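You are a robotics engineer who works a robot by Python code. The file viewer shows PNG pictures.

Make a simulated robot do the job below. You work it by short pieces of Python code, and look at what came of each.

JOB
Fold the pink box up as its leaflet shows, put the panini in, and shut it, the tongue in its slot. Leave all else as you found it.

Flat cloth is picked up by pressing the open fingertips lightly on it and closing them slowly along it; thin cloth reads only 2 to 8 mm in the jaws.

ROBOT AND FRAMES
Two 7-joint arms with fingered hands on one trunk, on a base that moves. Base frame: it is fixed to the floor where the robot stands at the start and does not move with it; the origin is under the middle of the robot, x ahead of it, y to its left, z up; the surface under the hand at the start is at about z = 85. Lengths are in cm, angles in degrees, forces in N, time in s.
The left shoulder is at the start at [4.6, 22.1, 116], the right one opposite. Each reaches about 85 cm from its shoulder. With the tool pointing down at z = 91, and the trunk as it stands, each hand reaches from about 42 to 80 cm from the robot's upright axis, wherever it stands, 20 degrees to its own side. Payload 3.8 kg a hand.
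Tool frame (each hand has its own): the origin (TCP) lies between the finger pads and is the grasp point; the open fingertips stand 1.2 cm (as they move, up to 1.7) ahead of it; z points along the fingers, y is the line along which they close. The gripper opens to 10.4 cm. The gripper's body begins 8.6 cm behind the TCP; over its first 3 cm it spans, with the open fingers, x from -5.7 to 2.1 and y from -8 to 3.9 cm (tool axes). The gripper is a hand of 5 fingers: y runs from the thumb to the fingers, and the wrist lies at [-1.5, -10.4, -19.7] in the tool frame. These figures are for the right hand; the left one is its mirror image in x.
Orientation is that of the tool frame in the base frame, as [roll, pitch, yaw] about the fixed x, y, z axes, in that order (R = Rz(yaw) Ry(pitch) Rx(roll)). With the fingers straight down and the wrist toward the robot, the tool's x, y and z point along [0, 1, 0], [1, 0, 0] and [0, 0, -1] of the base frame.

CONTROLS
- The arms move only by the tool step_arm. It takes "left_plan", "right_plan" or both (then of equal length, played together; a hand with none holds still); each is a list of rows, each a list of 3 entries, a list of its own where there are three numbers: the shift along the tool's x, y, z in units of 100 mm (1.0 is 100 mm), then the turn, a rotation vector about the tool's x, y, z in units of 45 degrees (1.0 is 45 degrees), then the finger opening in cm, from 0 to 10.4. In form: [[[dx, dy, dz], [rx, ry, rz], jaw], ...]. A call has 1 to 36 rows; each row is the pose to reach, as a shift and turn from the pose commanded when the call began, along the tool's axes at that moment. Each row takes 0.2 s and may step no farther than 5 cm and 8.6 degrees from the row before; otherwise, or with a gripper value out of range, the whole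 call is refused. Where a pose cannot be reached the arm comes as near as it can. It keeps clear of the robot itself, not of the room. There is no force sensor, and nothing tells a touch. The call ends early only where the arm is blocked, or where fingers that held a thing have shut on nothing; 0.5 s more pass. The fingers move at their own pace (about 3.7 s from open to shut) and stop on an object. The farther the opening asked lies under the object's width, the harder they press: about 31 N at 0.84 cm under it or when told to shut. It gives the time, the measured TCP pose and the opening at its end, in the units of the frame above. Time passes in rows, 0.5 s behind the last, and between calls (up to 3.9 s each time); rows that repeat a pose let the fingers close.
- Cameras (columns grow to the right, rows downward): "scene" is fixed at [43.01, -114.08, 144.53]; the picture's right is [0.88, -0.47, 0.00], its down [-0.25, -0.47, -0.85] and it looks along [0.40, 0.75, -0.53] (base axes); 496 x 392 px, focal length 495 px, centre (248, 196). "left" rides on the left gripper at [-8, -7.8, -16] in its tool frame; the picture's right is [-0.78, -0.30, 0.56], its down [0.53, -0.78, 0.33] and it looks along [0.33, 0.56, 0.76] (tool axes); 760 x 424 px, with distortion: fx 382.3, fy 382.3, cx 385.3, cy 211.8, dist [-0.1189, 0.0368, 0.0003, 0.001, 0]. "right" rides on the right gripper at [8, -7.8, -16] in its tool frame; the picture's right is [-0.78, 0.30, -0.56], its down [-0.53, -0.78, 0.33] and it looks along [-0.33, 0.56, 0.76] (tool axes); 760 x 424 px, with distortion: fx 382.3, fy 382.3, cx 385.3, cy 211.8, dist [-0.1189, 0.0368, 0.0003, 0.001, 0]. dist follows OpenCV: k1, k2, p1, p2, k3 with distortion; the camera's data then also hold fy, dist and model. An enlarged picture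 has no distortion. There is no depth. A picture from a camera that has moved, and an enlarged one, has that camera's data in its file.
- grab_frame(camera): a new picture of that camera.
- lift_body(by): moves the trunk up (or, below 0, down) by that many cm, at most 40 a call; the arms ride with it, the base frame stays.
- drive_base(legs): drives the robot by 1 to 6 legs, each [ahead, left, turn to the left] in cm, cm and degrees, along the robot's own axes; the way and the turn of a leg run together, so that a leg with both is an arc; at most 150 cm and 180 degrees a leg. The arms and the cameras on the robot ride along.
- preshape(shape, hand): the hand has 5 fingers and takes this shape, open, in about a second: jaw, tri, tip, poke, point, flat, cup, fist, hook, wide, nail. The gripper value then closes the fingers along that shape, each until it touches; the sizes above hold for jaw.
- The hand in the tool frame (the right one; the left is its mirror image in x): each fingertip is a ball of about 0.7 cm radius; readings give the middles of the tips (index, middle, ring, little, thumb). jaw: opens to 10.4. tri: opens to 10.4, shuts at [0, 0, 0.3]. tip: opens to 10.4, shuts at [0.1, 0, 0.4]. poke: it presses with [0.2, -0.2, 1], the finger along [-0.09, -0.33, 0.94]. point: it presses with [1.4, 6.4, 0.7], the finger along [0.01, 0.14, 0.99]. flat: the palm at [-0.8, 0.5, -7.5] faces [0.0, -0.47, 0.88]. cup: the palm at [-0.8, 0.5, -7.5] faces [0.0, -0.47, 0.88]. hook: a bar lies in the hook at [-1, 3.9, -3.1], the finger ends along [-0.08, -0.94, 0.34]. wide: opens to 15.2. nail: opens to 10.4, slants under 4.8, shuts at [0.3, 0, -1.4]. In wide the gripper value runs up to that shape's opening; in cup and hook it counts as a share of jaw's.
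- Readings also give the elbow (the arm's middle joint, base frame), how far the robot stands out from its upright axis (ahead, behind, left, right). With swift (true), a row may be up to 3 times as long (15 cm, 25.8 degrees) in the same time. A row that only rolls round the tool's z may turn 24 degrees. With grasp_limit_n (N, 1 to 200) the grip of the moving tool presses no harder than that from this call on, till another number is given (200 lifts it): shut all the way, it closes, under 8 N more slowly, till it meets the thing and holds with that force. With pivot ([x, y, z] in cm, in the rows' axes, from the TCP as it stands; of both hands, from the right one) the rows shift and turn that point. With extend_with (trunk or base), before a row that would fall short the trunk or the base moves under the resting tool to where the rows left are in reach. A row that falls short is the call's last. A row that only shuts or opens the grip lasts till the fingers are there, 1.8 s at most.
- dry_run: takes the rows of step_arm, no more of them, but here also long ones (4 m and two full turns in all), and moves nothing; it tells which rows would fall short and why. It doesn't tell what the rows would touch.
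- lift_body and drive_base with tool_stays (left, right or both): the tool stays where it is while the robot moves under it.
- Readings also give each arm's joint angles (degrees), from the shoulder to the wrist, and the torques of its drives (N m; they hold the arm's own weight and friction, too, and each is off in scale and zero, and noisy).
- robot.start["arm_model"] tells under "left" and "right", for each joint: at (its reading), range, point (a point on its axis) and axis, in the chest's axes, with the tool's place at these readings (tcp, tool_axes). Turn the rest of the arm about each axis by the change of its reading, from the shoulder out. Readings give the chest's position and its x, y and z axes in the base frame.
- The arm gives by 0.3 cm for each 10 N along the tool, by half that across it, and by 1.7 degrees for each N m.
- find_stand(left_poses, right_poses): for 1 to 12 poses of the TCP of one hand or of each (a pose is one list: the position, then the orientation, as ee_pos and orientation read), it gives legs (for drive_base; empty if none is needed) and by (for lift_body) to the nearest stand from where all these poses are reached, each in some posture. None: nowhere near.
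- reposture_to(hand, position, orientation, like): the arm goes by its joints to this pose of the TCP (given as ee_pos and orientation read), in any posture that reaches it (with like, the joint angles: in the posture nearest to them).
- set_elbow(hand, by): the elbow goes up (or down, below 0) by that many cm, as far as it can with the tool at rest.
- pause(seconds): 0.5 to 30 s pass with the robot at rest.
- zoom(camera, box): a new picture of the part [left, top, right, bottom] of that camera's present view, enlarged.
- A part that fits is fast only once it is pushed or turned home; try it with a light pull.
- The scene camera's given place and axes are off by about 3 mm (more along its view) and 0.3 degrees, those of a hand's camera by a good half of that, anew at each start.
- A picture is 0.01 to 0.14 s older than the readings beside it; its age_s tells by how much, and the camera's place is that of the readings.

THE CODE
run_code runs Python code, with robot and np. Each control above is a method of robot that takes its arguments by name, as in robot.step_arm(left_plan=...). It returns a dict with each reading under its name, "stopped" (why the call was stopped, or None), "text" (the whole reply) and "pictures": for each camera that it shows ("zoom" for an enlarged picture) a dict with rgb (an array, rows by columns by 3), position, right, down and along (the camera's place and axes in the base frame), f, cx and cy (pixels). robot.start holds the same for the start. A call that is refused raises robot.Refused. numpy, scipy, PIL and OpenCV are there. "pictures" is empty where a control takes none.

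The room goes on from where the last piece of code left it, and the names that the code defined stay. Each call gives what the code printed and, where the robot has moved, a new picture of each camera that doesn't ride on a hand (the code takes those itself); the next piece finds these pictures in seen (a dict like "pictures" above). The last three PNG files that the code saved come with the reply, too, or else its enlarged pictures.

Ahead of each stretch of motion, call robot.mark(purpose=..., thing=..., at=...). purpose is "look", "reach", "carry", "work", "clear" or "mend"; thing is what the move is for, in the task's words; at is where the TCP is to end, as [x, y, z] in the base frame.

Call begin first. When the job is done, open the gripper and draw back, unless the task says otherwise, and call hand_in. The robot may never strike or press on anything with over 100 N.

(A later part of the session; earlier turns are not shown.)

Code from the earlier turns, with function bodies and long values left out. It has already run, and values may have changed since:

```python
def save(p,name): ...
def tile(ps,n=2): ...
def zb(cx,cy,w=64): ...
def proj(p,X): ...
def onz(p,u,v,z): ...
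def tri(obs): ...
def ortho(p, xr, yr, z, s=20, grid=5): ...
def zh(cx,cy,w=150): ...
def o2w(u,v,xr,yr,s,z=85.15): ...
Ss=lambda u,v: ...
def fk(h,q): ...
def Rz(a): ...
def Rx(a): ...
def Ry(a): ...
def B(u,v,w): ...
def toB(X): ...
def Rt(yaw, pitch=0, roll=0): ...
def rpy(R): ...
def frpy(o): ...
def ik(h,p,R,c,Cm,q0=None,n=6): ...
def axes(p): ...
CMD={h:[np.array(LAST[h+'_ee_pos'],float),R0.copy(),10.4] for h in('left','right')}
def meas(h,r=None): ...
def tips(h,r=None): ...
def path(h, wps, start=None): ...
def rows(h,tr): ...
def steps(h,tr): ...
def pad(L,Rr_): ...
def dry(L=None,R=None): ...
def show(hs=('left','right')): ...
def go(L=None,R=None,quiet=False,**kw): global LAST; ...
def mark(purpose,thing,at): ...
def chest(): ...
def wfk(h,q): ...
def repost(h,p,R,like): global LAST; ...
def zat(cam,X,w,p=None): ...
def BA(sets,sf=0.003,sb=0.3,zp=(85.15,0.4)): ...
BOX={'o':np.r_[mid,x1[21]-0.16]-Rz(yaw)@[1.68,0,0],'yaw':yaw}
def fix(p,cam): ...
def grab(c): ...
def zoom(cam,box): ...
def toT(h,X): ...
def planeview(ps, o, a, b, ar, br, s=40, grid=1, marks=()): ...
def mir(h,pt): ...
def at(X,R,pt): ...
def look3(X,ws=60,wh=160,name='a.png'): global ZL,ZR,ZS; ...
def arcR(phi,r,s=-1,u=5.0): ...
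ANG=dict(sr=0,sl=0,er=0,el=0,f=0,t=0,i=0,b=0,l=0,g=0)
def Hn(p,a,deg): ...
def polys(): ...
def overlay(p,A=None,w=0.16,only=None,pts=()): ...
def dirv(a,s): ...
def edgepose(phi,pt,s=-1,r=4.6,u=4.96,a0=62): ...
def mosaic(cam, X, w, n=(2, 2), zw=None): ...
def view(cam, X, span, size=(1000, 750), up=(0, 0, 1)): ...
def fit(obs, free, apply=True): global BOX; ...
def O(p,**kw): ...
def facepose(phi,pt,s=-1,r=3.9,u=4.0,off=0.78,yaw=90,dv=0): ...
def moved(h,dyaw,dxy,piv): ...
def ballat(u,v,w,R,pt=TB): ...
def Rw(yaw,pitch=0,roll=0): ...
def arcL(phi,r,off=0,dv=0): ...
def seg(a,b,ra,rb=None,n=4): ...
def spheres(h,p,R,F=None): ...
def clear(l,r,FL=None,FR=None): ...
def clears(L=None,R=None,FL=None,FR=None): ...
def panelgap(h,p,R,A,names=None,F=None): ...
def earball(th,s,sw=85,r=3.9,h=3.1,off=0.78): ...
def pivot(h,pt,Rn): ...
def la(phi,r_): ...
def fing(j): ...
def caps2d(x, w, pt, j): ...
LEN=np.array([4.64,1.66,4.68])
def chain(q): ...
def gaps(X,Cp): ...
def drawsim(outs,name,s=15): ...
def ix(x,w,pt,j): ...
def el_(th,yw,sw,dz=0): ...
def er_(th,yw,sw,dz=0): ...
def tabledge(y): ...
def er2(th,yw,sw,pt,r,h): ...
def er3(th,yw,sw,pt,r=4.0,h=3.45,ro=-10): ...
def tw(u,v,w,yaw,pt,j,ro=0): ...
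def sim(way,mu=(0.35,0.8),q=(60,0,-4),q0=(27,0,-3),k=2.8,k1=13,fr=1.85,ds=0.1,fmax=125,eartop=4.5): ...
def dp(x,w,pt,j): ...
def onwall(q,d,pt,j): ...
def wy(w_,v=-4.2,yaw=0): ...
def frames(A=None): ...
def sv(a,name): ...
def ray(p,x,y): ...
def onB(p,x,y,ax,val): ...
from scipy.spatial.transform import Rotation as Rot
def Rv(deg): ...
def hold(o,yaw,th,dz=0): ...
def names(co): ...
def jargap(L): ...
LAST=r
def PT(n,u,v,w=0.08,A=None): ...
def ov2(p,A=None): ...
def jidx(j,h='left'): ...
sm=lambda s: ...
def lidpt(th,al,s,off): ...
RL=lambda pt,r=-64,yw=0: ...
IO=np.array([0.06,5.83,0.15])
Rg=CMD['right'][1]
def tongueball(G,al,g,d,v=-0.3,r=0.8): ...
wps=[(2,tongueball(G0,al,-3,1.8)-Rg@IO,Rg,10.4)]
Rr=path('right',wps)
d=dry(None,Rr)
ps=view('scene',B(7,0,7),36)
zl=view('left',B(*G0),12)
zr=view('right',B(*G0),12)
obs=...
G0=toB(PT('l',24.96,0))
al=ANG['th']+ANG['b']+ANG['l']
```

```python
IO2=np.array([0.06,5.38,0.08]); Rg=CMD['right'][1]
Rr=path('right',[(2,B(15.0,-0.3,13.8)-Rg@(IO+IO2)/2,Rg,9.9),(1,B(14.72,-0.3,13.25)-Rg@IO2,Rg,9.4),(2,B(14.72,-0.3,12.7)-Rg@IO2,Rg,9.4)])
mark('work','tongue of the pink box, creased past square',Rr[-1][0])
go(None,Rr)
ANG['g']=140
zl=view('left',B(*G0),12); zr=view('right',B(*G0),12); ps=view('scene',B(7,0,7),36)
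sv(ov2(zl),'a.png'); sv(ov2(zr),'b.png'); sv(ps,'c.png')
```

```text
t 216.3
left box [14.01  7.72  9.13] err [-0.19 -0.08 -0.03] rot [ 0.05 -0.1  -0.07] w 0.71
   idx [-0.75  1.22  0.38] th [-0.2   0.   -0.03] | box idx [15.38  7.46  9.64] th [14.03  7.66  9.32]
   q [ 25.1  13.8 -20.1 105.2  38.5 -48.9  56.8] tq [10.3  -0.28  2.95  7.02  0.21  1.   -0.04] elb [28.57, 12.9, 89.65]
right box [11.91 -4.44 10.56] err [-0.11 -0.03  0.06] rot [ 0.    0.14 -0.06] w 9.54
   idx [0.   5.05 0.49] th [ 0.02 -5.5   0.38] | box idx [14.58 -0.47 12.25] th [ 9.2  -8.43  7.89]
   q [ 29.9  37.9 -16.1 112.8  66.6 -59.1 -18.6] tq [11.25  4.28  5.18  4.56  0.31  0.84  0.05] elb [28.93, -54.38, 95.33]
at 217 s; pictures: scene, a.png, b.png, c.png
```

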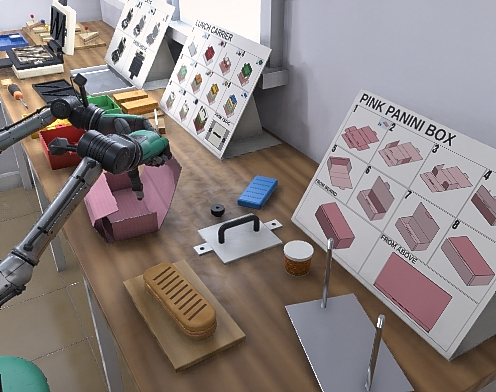

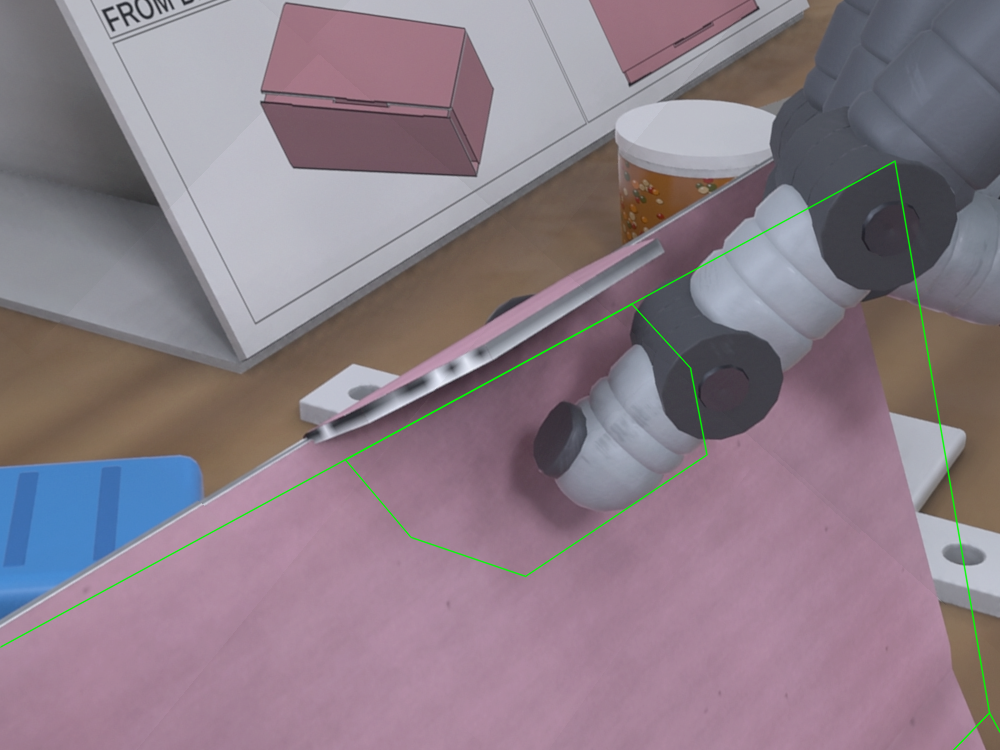

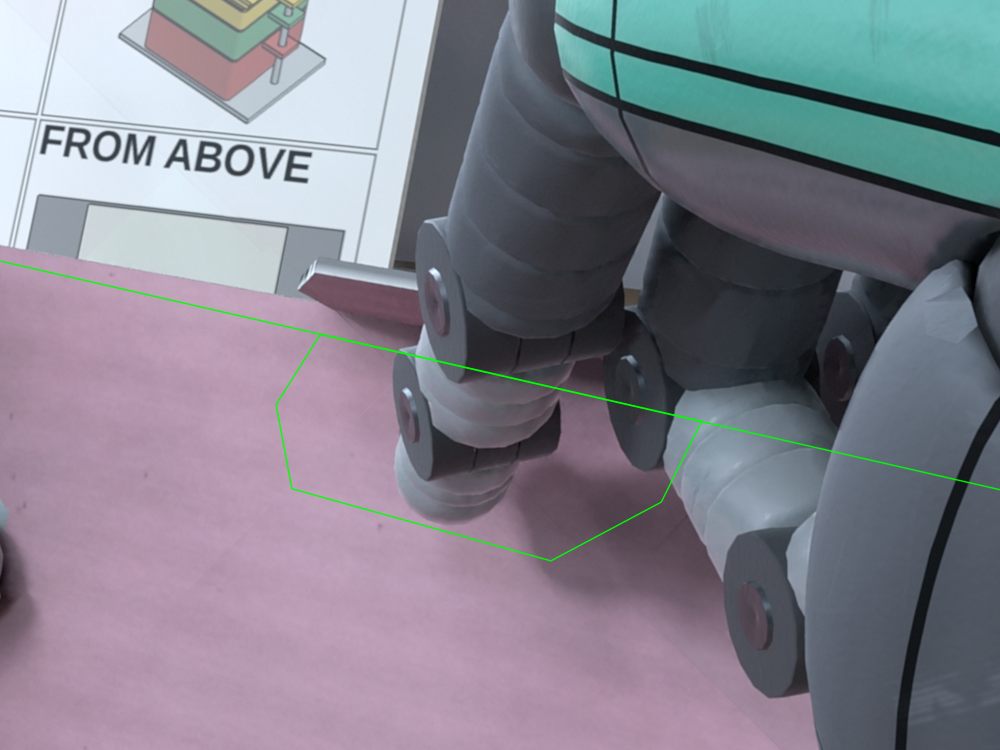

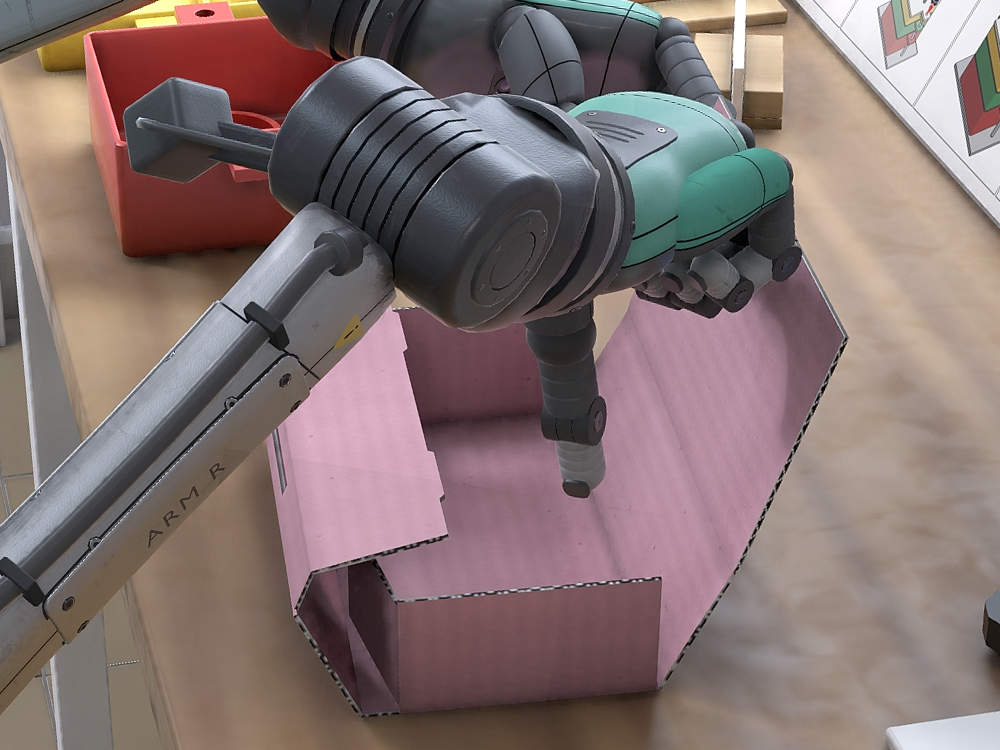

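```python
obs=[(ps,'base',(0,-9.64,0.0),(362,717)),(ps,'f',(-4.64,-9.64,0.08),(296,613)),(ps,'t',(-6.3,-9.35,0.08),(312,572)),(ps,'i',(-10.8,-9.03,0.08),(447,537)),(ps,'sr',(1.48,-14.4,0.08),(397,602)),(ps,'sr',(10.32,-14.4,0.08),(661,577)),(ps,'base',(10.37,-9.62,0.05),(661,689)),(ps,'l',(24.96,-9.65,0.08),(846,338)),
(zl,'l',(24.96,2.68,0.08),(307,437)),(zl,'g',(27.16,1.79,0.08),(488,350)),(zl,'g',(27.16,-1.79,0.08),(659,243)),
(zr,'l',(24.96,2.68,0.08),(303,296)),(zr,'g',(27.16,1.79,0.08),(318,266))]
ANG['g']=68
fit(obs,['x','y','yaw','b','l','g','f','t','i','sr'])
G0=toB(PT('l',24.96,0)); al=ANG['th']+ANG['b']+ANG['l']; print(G0,al)
show()
z3=view('scene',B(1.5,-8,3),14); pr=grab('right'); pl=grab('left')
sv(z3,'a.png'); sv(np.vstack([pl['rgb'],pr['rgb']]),'b.png'); sv(ov2(zl),'c.png')
```

```text
delta {'x': 0.43, 'y': -1.29, 'yaw': 5.05, 'b': 9.42, 'l': -13.78, 'g': 7.97, 'f': -0.58, 't': -2.05, 'i': 2.69, 'sr': 0.42} res [0.14 0.09 0.07 0.04 0.14 0.08 0.12 0.14 0.05 0.03 0.03 0.29 0.18]
[ 55.81 -22.43  85.31] -2.84 {'sr': 83.1, 'sl': 91.0, 'er': 88.0, 'el': 88.0, 'f': 65.2, 't': 47.7, 'i': 58.7, 'b': 61.0, 'l': 7.8, 'g': 76.0, 'px': 0.0, 'rl': 0.0, 'th': 0.1}
[16.27 -0.   13.37] 68.86847438739548
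left box [14.14  7.72  9.13] err [-0.19 -0.06 -0.03] rot [ 0.05 -0.1  -0.07] w 0.71
   idx [-0.75  1.22  0.38] th [-0.2   0.   -0.03] | box idx [15.48  7.34  9.64] th [14.16  7.66  9.32]
   q [ 25.1  13.8 -20.1 105.2  38.5 -48.9  56.8] tq [10.3  -0.28  2.95  7.02  0.21  1.   -0.04] elb [28.57, 12.9, 89.65]
right box [10.98 -4.21 10.56] err [-0.12 -0.02  0.06] rot [ 0.    0.14 -0.06] w 9.54
   idx [0.   5.05 0.49] th [ 0.02 -5.5   0.38] | box idx [13.99 -0.49 12.25] th [ 7.93 -7.94  7.89]
   q [ 29.9  37.9 -16.1 112.8  66.6 -59.1 -18.6] tq [11.25  4.28  5.18  4.56  0.31  0.84  0.05] elb [28.93, -54.38, 95.33]
at 217 s; pictures: a.png, b.png, c.png
```

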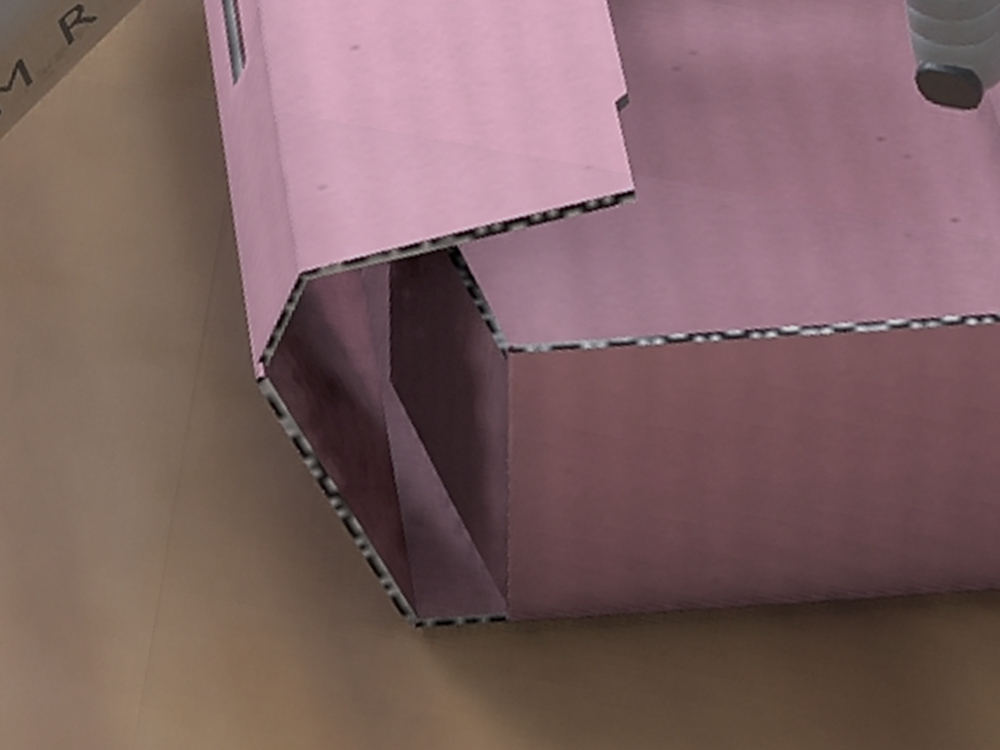

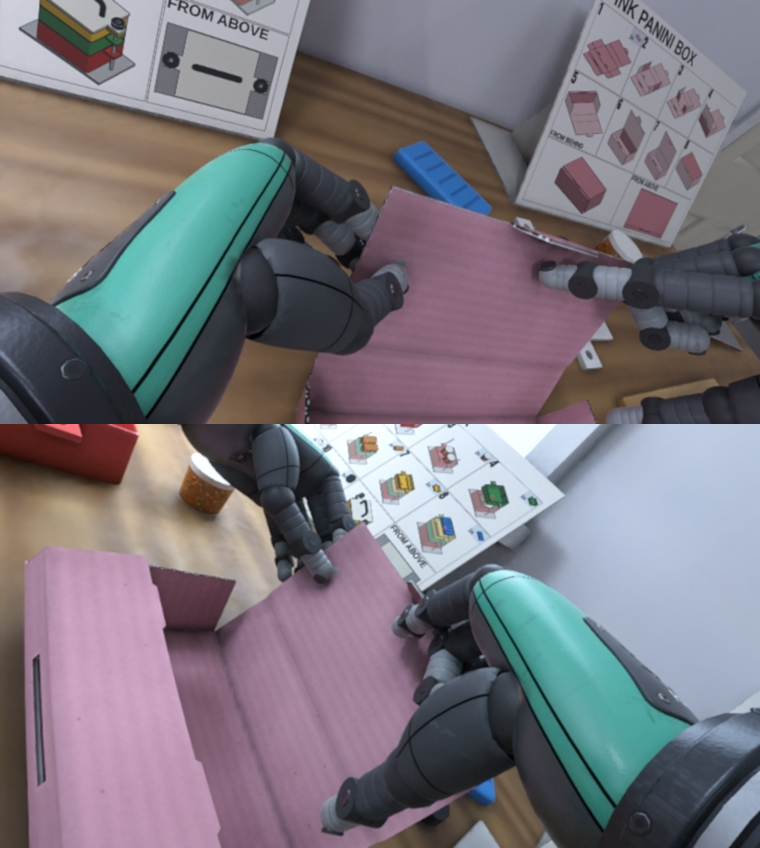

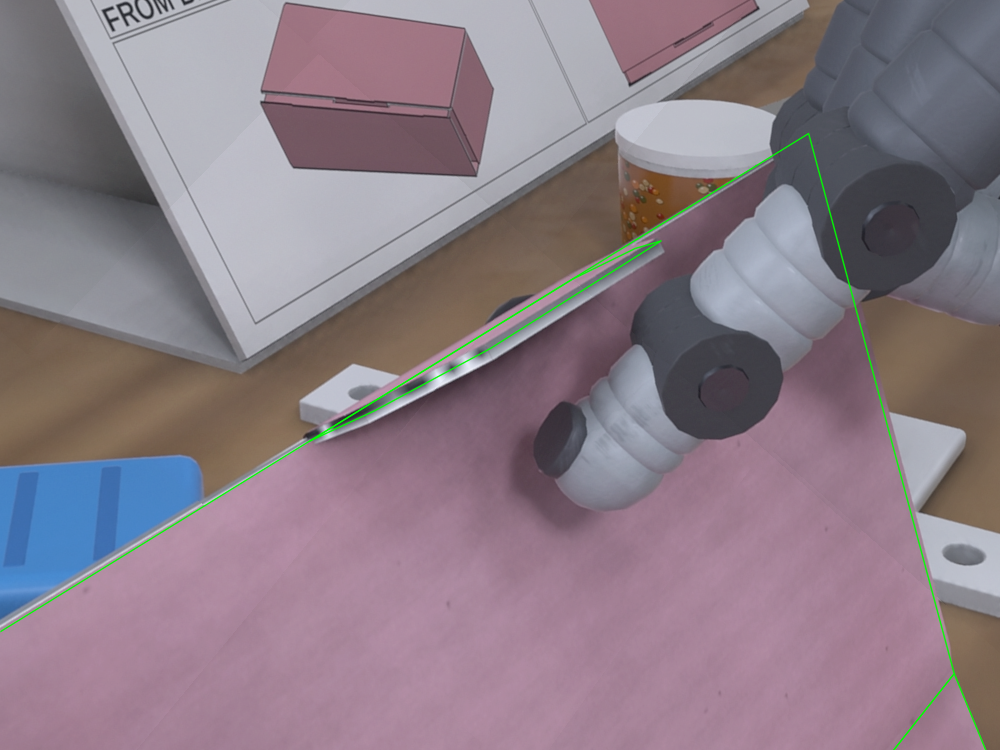

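```python
print(LEN, caps2d(0,3,0,4.4), chain((65,48,59)))
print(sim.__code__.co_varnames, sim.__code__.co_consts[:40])
way=[(-3.4,4.3,34,4.4),(-2.4,3.8,32,4.4),(-1.2,3.7,28,4.4),(-0.45,3.7,20,4.2),(-0.5,3.7,8,3.6),(-0.6,3.8,-3,2.8),(-0.7,3.9,-8,2.1)]
out=sim(way,q=(65,48,59),q0=(27,10,21),eartop=4.65)
print(type(out),len(out)); print(out[0]); print(out[-1])
drawsim([out],'a.png',s=22)
```

```text
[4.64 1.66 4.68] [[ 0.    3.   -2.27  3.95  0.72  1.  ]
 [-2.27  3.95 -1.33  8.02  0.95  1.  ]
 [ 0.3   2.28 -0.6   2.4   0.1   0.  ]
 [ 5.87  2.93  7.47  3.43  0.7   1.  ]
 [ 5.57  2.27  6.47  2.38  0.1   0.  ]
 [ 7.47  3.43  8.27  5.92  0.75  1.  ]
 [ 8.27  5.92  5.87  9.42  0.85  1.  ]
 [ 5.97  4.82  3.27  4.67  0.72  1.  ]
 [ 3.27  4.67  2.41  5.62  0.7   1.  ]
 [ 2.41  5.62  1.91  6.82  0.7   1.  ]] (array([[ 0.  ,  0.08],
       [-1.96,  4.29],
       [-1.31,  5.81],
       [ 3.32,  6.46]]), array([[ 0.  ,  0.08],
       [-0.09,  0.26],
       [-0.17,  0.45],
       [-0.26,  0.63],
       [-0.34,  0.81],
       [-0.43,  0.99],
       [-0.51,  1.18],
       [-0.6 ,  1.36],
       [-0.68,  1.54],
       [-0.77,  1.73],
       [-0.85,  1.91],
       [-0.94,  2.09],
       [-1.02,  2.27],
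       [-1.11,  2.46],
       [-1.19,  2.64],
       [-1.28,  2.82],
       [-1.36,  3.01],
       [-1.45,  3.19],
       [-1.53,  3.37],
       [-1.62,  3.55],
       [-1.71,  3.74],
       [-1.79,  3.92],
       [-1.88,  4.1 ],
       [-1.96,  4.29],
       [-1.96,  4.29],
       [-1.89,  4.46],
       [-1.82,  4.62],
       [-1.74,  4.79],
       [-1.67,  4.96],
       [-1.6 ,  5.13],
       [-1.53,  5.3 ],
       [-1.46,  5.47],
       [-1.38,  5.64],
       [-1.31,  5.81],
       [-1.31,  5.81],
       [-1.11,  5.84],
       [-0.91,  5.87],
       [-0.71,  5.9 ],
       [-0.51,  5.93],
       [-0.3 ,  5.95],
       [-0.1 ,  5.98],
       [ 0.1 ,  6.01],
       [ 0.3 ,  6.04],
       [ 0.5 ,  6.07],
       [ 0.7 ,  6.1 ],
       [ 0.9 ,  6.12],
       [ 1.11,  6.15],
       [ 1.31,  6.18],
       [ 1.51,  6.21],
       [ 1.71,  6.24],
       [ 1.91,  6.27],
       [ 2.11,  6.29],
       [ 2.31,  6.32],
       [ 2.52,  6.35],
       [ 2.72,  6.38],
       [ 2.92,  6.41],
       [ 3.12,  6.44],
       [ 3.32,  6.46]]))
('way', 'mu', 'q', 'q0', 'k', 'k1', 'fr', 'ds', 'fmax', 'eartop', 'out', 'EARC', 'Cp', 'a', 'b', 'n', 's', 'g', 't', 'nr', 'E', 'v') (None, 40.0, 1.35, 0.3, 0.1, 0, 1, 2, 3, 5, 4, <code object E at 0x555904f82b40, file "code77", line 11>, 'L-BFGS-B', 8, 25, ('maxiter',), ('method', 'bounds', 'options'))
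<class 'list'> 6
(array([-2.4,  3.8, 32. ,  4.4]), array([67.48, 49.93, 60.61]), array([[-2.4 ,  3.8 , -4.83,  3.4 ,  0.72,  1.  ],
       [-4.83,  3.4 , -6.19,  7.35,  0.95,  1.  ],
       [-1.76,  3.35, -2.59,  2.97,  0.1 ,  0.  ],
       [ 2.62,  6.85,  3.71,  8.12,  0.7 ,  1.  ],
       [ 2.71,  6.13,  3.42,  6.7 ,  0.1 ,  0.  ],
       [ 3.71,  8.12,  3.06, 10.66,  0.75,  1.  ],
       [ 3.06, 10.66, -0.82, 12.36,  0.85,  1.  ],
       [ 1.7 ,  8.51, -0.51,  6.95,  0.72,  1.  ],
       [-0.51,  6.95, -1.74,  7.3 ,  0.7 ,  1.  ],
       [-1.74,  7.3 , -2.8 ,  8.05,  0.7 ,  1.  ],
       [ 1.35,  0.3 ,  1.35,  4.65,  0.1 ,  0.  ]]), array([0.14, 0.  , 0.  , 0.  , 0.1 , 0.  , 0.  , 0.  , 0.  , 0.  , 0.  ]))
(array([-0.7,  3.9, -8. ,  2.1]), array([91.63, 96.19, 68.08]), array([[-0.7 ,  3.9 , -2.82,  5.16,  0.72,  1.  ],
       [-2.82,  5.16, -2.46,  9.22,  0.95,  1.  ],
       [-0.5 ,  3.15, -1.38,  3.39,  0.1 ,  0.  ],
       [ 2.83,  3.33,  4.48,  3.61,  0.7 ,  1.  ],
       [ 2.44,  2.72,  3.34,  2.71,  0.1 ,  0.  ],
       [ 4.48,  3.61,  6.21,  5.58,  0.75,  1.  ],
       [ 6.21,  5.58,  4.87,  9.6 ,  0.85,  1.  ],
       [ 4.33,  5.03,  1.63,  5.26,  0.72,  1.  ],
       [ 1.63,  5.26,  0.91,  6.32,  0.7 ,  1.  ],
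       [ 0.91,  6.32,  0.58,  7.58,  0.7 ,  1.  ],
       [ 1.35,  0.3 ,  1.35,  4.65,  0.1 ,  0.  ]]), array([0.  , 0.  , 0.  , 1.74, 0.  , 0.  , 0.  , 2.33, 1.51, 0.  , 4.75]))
at 217 s; pictures: none, as the robot has not moved
```

```python
way=[(-3.4,4.6,34,4.4),(-2.4,3.9,32,4.4),(-1.2,3.8,28,4.4),(-0.45,3.8,20,4.2),(-0.45,3.85,10,3.6),(-0.5,3.9,3,2.8),(-0.6,3.95,0,2.1),(-0.7,3.95,-1,1.6)]
for s_ in sim(way,q=(65,48,59),q0=(27,10,21),eartop=4.65): print(s_[0],s_[1].round(0),chain(s_[1])[0][2:].round(2).tolist(),s_[3].round(1))
T=np.array([4.0,1.4,0]); p,R,j=CMD['left']
L=path('left',[(2,p+0.15*T+[0,0,0.3],R,0),(5,p+T+[0,0,0.3],R,0),(2,p+T+[0,0,-0.1],R,0),(4,None,None,None)])
o_old=BOX['o'].copy(); BOX['o']=o_old+T
def RR(pt,ro=-10,yw=0): return Rot.from_euler('z',yw,degrees=True).as_matrix()@Rv(pt)@Rt(0,0,ro)
def tb(j): return np.array([0.14,-j/2-0.7,-1.6]) if j<=4.8 else np.array([0.05,-j/2-0.75,np.interp(j,[4.8,6,8],[-1.6,-0.7,0.3])])
def TW(u,v,w,pt,j,ro=-10,yw=0):
    R_=RR(pt,ro,yw); return B(u,v,w)-R_@tb(j),R_,j
Rr=path('right',[(4,*TW(1.0,-7.2,8.6,27,8,-2,38)),(5,*TW(-3.2,-3.2,7.8,31,5.8,-7,15)),(4,*TW(-3.7,-0.6,5.0,34,4.4))])
d=dry(L,Rr)
for (p_,R_,j_),(q_,_,_) in zip(Rr,L):
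    sh=q_-(p+T)
    print(toB(p_+R_@tb(j_)-sh).round(1),toB(p_+R_@(tb(j_)*[1,-1,1])-sh).round(1),round(j_,1))
print(jargap(L)); BOX['o']=o_old
```

```text
[-2.4  3.9 32.   4.4] [68. 49. 60.] [[-0.98, 5.86], [3.69, 6.11]] [0.2 0.  0.  0.  0.  0.  0.  0.  0.  0.  0. ]
[-1.2  3.8 28.   4.4] [83. 48. 59.] [[0.58, 5.93], [5.17, 5.02]] [1.2 0.  0.  0.  0.  0.  0.  0.  0.  0.  0. ]
[-0.45  3.8  20.    4.2 ] [95. 49. 59.] [[1.73, 5.69], [6.04, 3.88]] [1.4 0.  0.  0.  0.  0.  0.  0.1 0.  0.  0. ]
[-0.45  3.85 10.    3.6 ] [94. 66. 59.] [[1.92, 5.27], [5.54, 2.31]] [2.2 0.  0.  0.  0.  0.  0.  2.4 1.6 0.  0. ]
[-0.5  3.9  3.   2.8] [94. 78. 59.] [[1.93, 4.95], [4.89, 1.32]] [2.4 0.  0.  0.  0.  0.  0.  2.1 1.3 0.  0. ]
[-0.6   3.95  0.    2.1 ] [91. 84. 72.] [[1.76, 4.87], [3.62, 0.57]] [4.3 0.  0.  2.4 0.  0.  0.  1.4 0.3 0.  0. ]
[-0.7   3.95 -1.    1.6 ] [89. 87. 87.] [[1.56, 4.85], [2.2, 0.21]] [7.1 0.  0.  4.4 0.  0.  0.  1.8 0.4 0.  0. ]
left 13 rows, max step [0.8 0. ]
right 13 rows, max step [1.2 5.2]
every row is in reach
left fingertips at the last pose, as now bent (base frame): [[75.7, -14.4, 94.8], [75.4, -13.7, 93.2], [74.9, -12.7, 91.8], [74.7, -10.9, 91.1], [74.4, -14.0, 94.6]]
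right fingertips at the last pose, as now bent (base frame): [[64.0, -22.3, 93.3], [56.3, -21.8, 94.4], [55.4, -23.3, 95.1], [54.7, -24.3, 95.7], [55.0, -21.9, 87.3]]
[ 7.2 -7.5  7.9] [13.6 -0.4 12.5] 9.1
[ 6.  -7.1  8. ] [12.6 -0.6 12.4] 8.7
[ 4.5 -6.7  8.2] [11.2 -0.9 12.5] 8.3
[ 2.9 -6.4  8.3] [ 9.6 -1.2 12.6] 8.0
[ 1.2 -6.   8.3] [ 7.9 -1.5 12.5] 7.6
[-0.4 -5.4  8.2] [ 6.3 -1.8 12.3] 7.1
[-1.8 -4.8  8. ] [ 4.8 -1.9 11.9] 6.7
[-2.6 -4.   7.9] [ 3.8 -1.7 11.8] 6.2
[-3.2 -3.2  7.9] [ 2.8 -1.6 11.7] 5.8
[-3.4 -2.5  7.3] [ 2.4 -1.4 10.9] 5.5
[-3.7 -1.8  6.5] [ 1.9 -1.1 10. ] 5.1
[-3.8 -1.1  5.7] [ 1.4 -0.8  9.1] 4.8
[-3.7 -0.6  5.1] [ 1.1 -0.6  8.3] 4.4
5.701723150120951
at 217 s; pictures: scene
```

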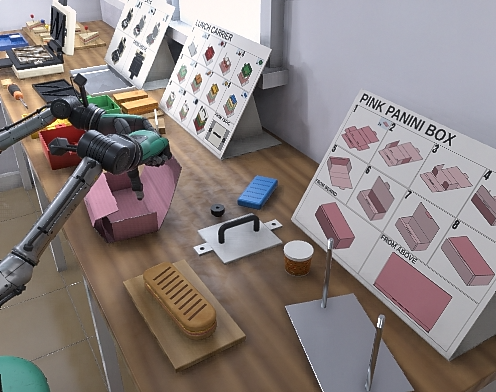

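```python
mark('mend','inner wall of the pink box, which sprang out',Rr[-1][0])
go(L,Rr,quiet=True); BOX['o']=o_old+T; show()
ps=view('scene',B(7,0,6),34); zl=view('left',B(14,0,11),22); zr=view('right',B(1,4,4),20)
sv(ov2(zl),'a.png'); sv(ov2(zr),'b.png'); sv(ps,'c.png')
```

```text
left box [14.09  7.71  9.05] err [-0.24 -0.07 -0.01] rot [ 0.05 -0.   -0.07] w 0.56
   idx [-0.75  1.22  0.38] th [-0.2   0.   -0.03] | box idx [15.43  7.34  9.56] th [14.11  7.65  9.24]
   q [ 31.4  13.7 -19.6  96.   44.1 -47.3  52.1] tq [12.56 -0.19  3.6   6.32  0.36  1.01 -0.09] elb [31.27, 12.83, 90.82]
right box [-0.33 -1.06  5.36] err [ 0.1  -0.05  0.02] rot [-0.02  0.08 -0.15] w 4.34
   idx [ 0.09  2.9  -1.45] th [ 0.06 -3.02 -1.49] | box idx [ 1.28 -0.72  8.15] th [-3.65 -0.75  4.88]
   q [  8.9  13.  -43.7 128.8 -46.9 -76.7  42.6] tq [ 6.58 -2.36  1.74  6.79 -0.74  0.62 -0.04] elb [20.44, -41.71, 87.11]
at 220 s; pictures: scene, a.png, b.png, c.png
```

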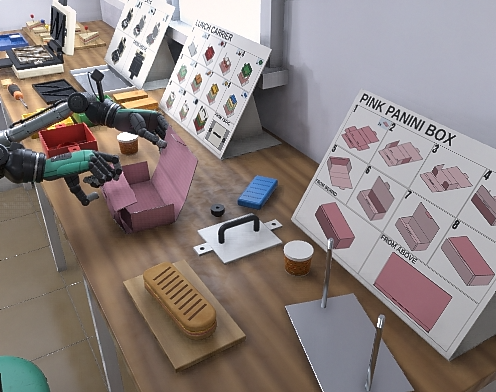

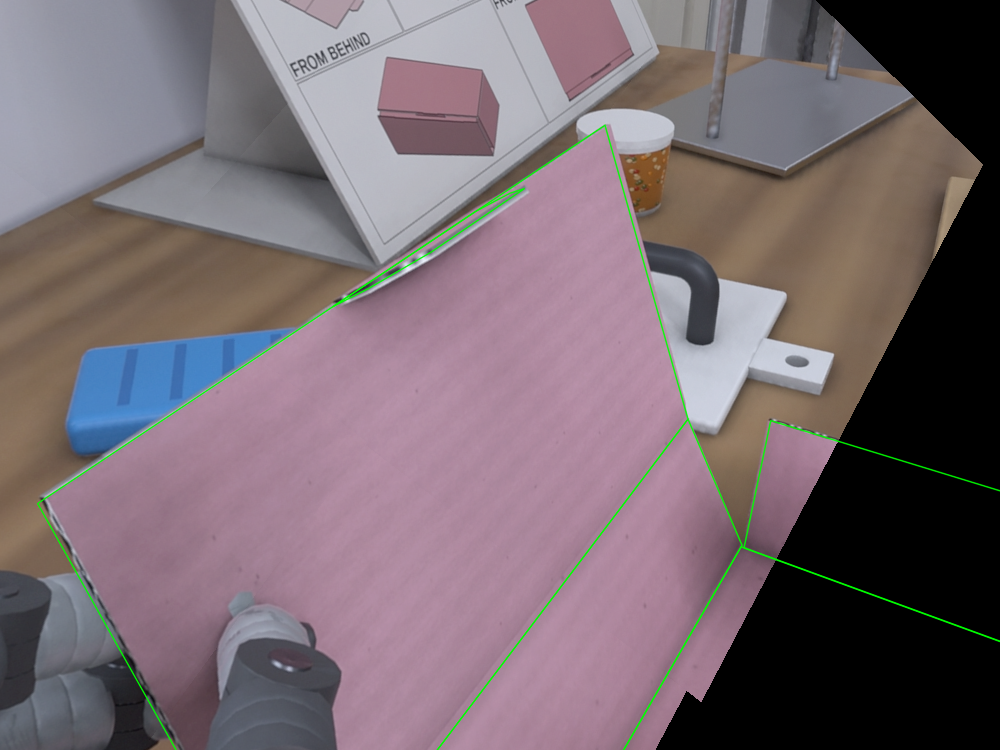

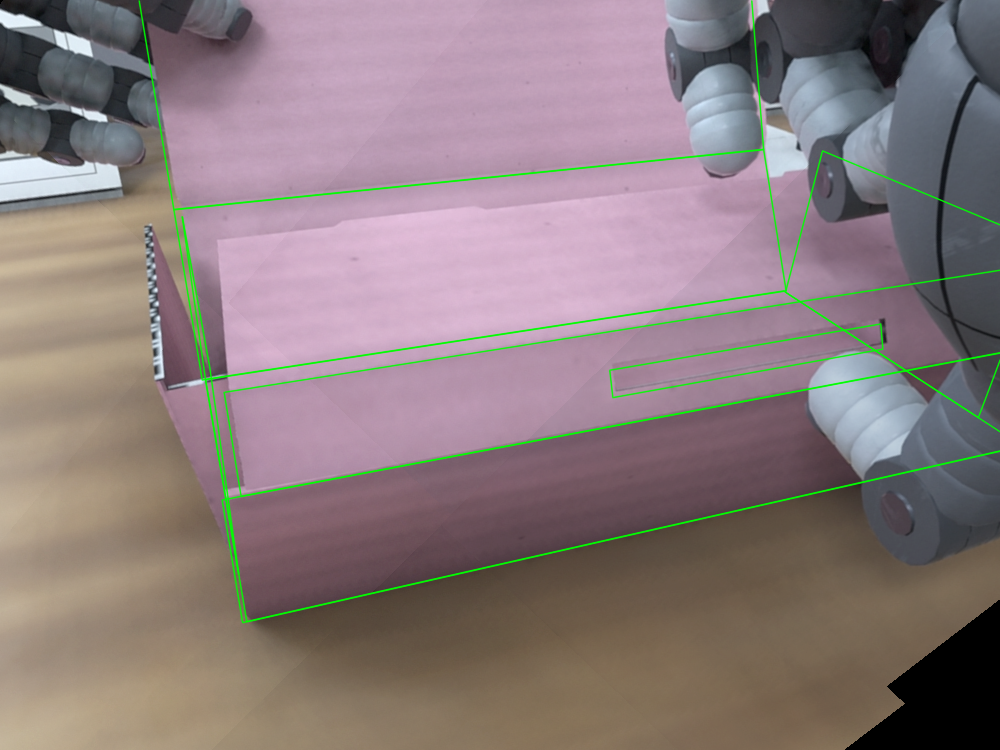

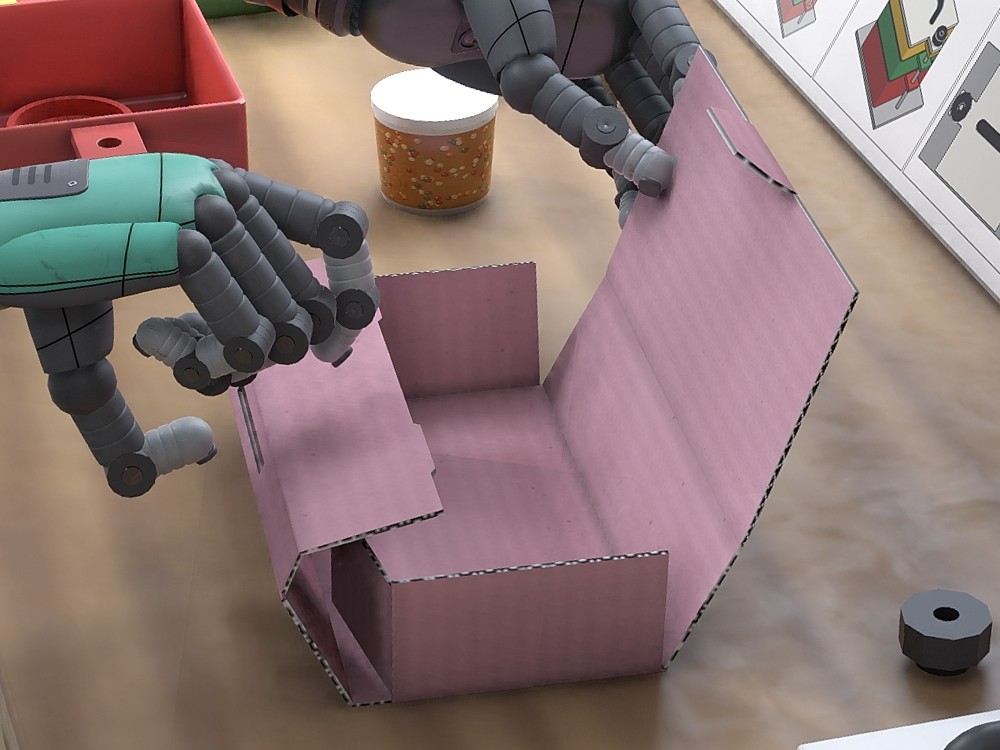

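```python
Rr=path('right',[(2,*TW(-2.4,-0.5,3.95,32,4.4)),(2,*TW(-1.2,-0.4,3.8,28,4.4)),(2,*TW(-0.4,-0.4,3.8,20,4.2)),(2,*TW(-0.4,-0.4,3.85,10,3.6)),(2,*TW(-0.5,-0.4,3.9,3,2.8)),(2,*TW(-0.6,-0.4,3.95,0,2.1)),(2,*TW(-0.68,-0.4,3.95,-1,1.6))])
d=dry(None,Rr); assert 'short' not in d['text']
mark('mend','inner wall of the pink box, rolled in again',Rr[-1][0])
go(None,Rr,grasp_limit_n=12); print(LAST['right_fingertips'])
ANG.update(f=90,t=90,i=90,sr=89,sl=89)
ps=view('scene',B(7,0,6),34); z1=view('scene',B(1,-6,3),12); zr=view('right',B(1,4,4),20)
sv(z1,'a.png'); sv(ov2(zr),'b.png'); sv(ov2(ps),'c.png')
```

```text
right 14 rows, max step [1. 5.]
every row is in reach
right fingertips at the last pose, as now bent (base frame): [[63.5, -21.7, 89.0], [60.3, -21.8, 92.4], [59.9, -23.4, 93.5], [59.8, -24.3, 94.4], [57.6, -21.4, 89.2]]
t 223.3
left box [14.11  7.7   9.05] err [-0.22 -0.07 -0.01] rot [ 0.05 -0.1  -0.07] w 0.59
   idx [-0.52  1.23  0.42] th [-0.05  0.09 -0.05] | box idx [15.45  7.4   9.33] th [14.19  7.75  9.12]
   q [ 31.7  14.4 -20.2  95.9  44.4 -46.8  52.6] tq [11.56  1.07  3.08  5.86  0.18  0.45 -0.11] elb [31.69, 13.28, 91.16]
right box [ 0.88 -0.84  2.44] err [ 0.09 -0.03  0.07] rot [ 0.07 -0.1  -0.06] w 1.79
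   idx [ 0.33  1.53 -1.51] th [ 0.21 -1.36 -1.56] | box idx [ 2.44 -0.25  3.84] th [-0.45 -0.36  3.96]
   q [  34.    11.8  -40.3  114.5   -4.7 -106.2   36.6] tq [10.7  -2.43  3.3   5.57 -0.63  0.49  0.  ] elb [32.3, -41.49, 91.04]
[[0.33, 1.53, -1.51], [-0.79, -0.22, -5.78], [-2.54, -0.45, -6.51], [-3.69, -0.58, -7.0], [0.21, -1.36, -1.56]]
at 223 s; pictures: scene, a.png, b.png, c.png
```

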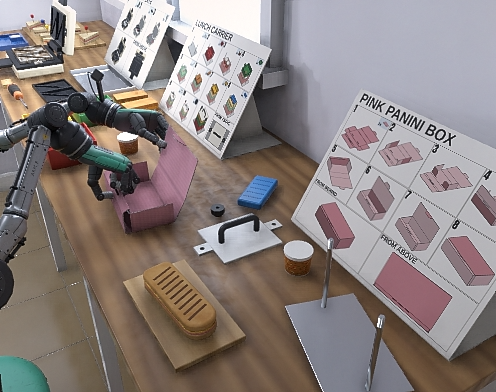

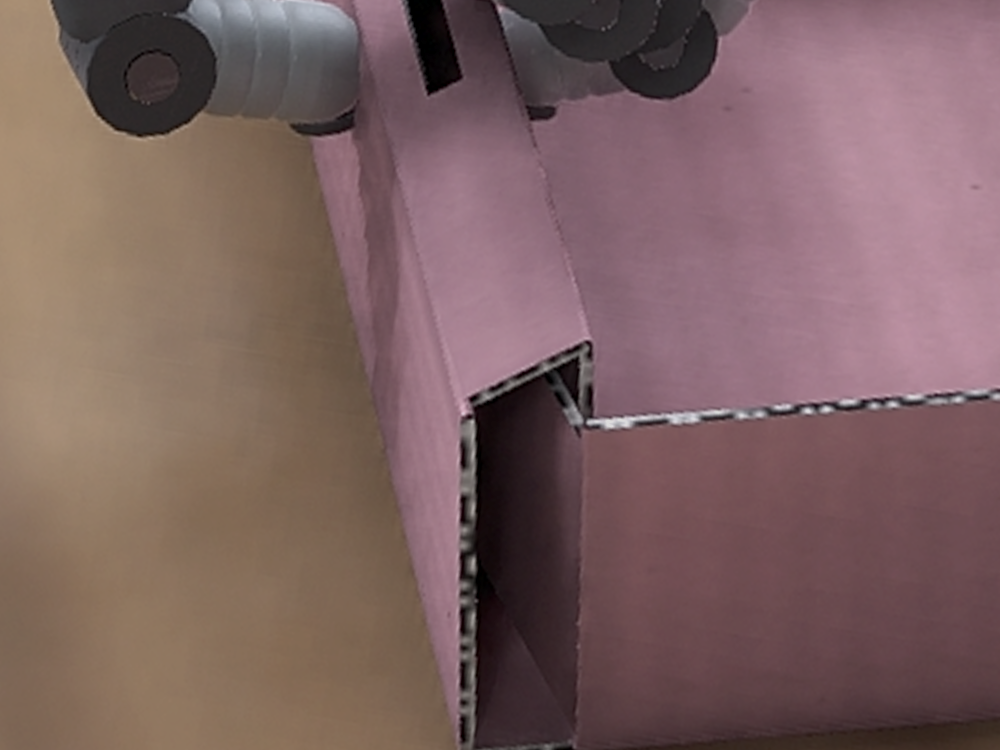

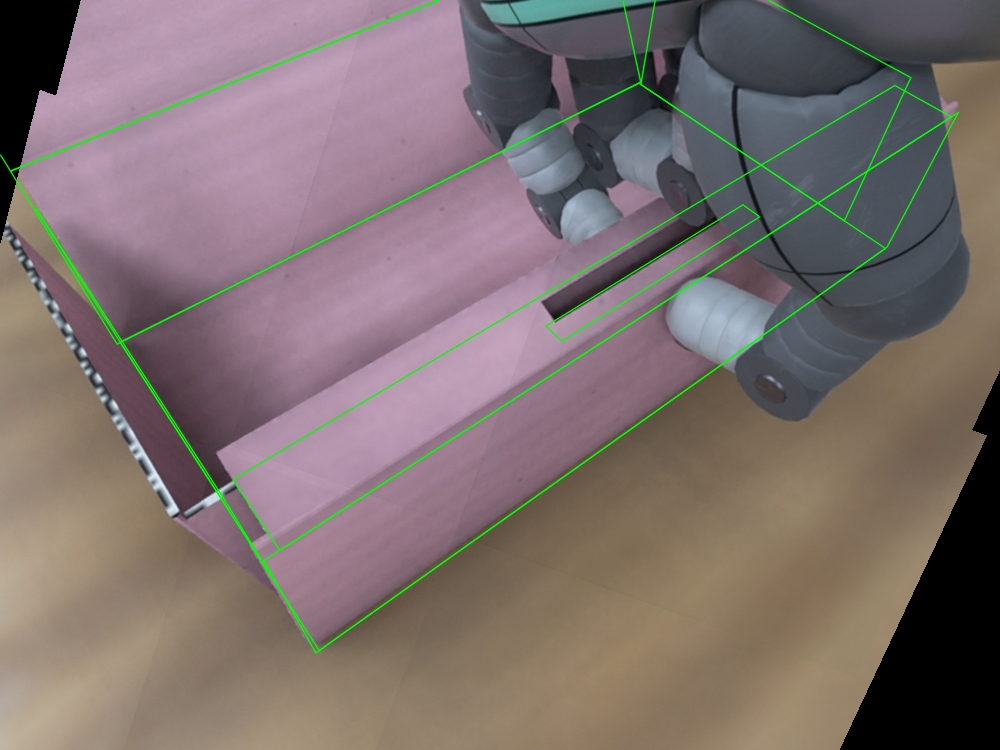

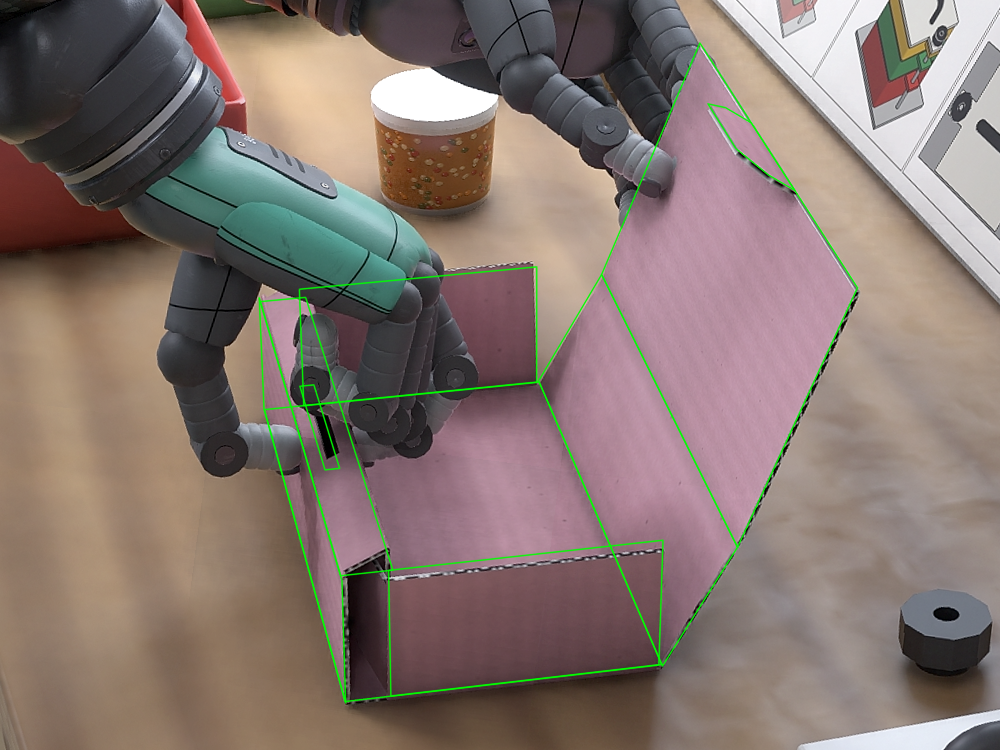

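```python
Rn=RR(-8,-10)
Rr=path('right',[(4,B(0.62,-0.8,1.75),RR(-6,-10),1.6),(3,B(0.58,-0.8,1.25),Rn,1.6),(1,None,None,None)])
d=dry(None,Rr); assert 'short' not in d['text']
mark('mend','top of the inner wall, pressed down',Rr[-1][0])
go(None,Rr); print(LAST['right_fingertips'])
z1=view('scene',B(1,-6,2.6),13); zr=view('right',B(1,4,4),20); z3=view('scene',B(1,-9.6,2.5),8)
sv(z1,'a.png'); sv(ov2(zr),'b.png'); sv(z3,'c.png')
```

```text
right 8 rows, max step [0.2 1.3]
every row is in reach
right fingertips at the last pose, as now bent (base frame): [[62.0, -21.4, 87.8], [61.0, -21.7, 92.4], [60.9, -23.2, 93.4], [60.8, -24.3, 94.1], [59.2, -21.3, 88.3]]
t 225.3
left box [14.04  7.73  9.07] err [-0.29 -0.05  0.01] rot [ 0.03 -0.1   0.02] w 0.6
   idx [-0.46  1.31  0.44] th [-0.05  0.09 -0.05] | box idx [15.45  7.45  9.29] th [14.12  7.77  9.14]
   q [ 31.7  14.5 -20.2  95.9  44.4 -46.8  52.7] tq [12.03  0.3   3.14  6.46  0.14  0.7   0.06] elb [31.63, 13.58, 91.05]
right box [ 0.65 -0.8   1.85] err [ 0.07 -0.    0.6 ] rot [-0.51  0.41  0.01] w 1.71
   idx [ 0.33  1.53 -1.51] th [ 0.22 -1.55 -1.49] | box idx [ 2.35 -0.22  3.07] th [-0.7  -0.34  3.47]
   q [  37.6   12.   -39.8  110.3    2.9 -109.    37.3] tq [ 6.14 -1.02  1.23  1.76  0.67 -0.78 -0.07] elb [33.86, -41.28, 92.2]
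[[0.33, 1.53, -1.51], [-0.88, -0.31, -5.66], [-2.56, -0.6, -6.29], [-3.53, -0.64, -6.78], [0.22, -1.55, -1.49]]
at 225 s; pictures: scene, a.png, b.png, c.png
```

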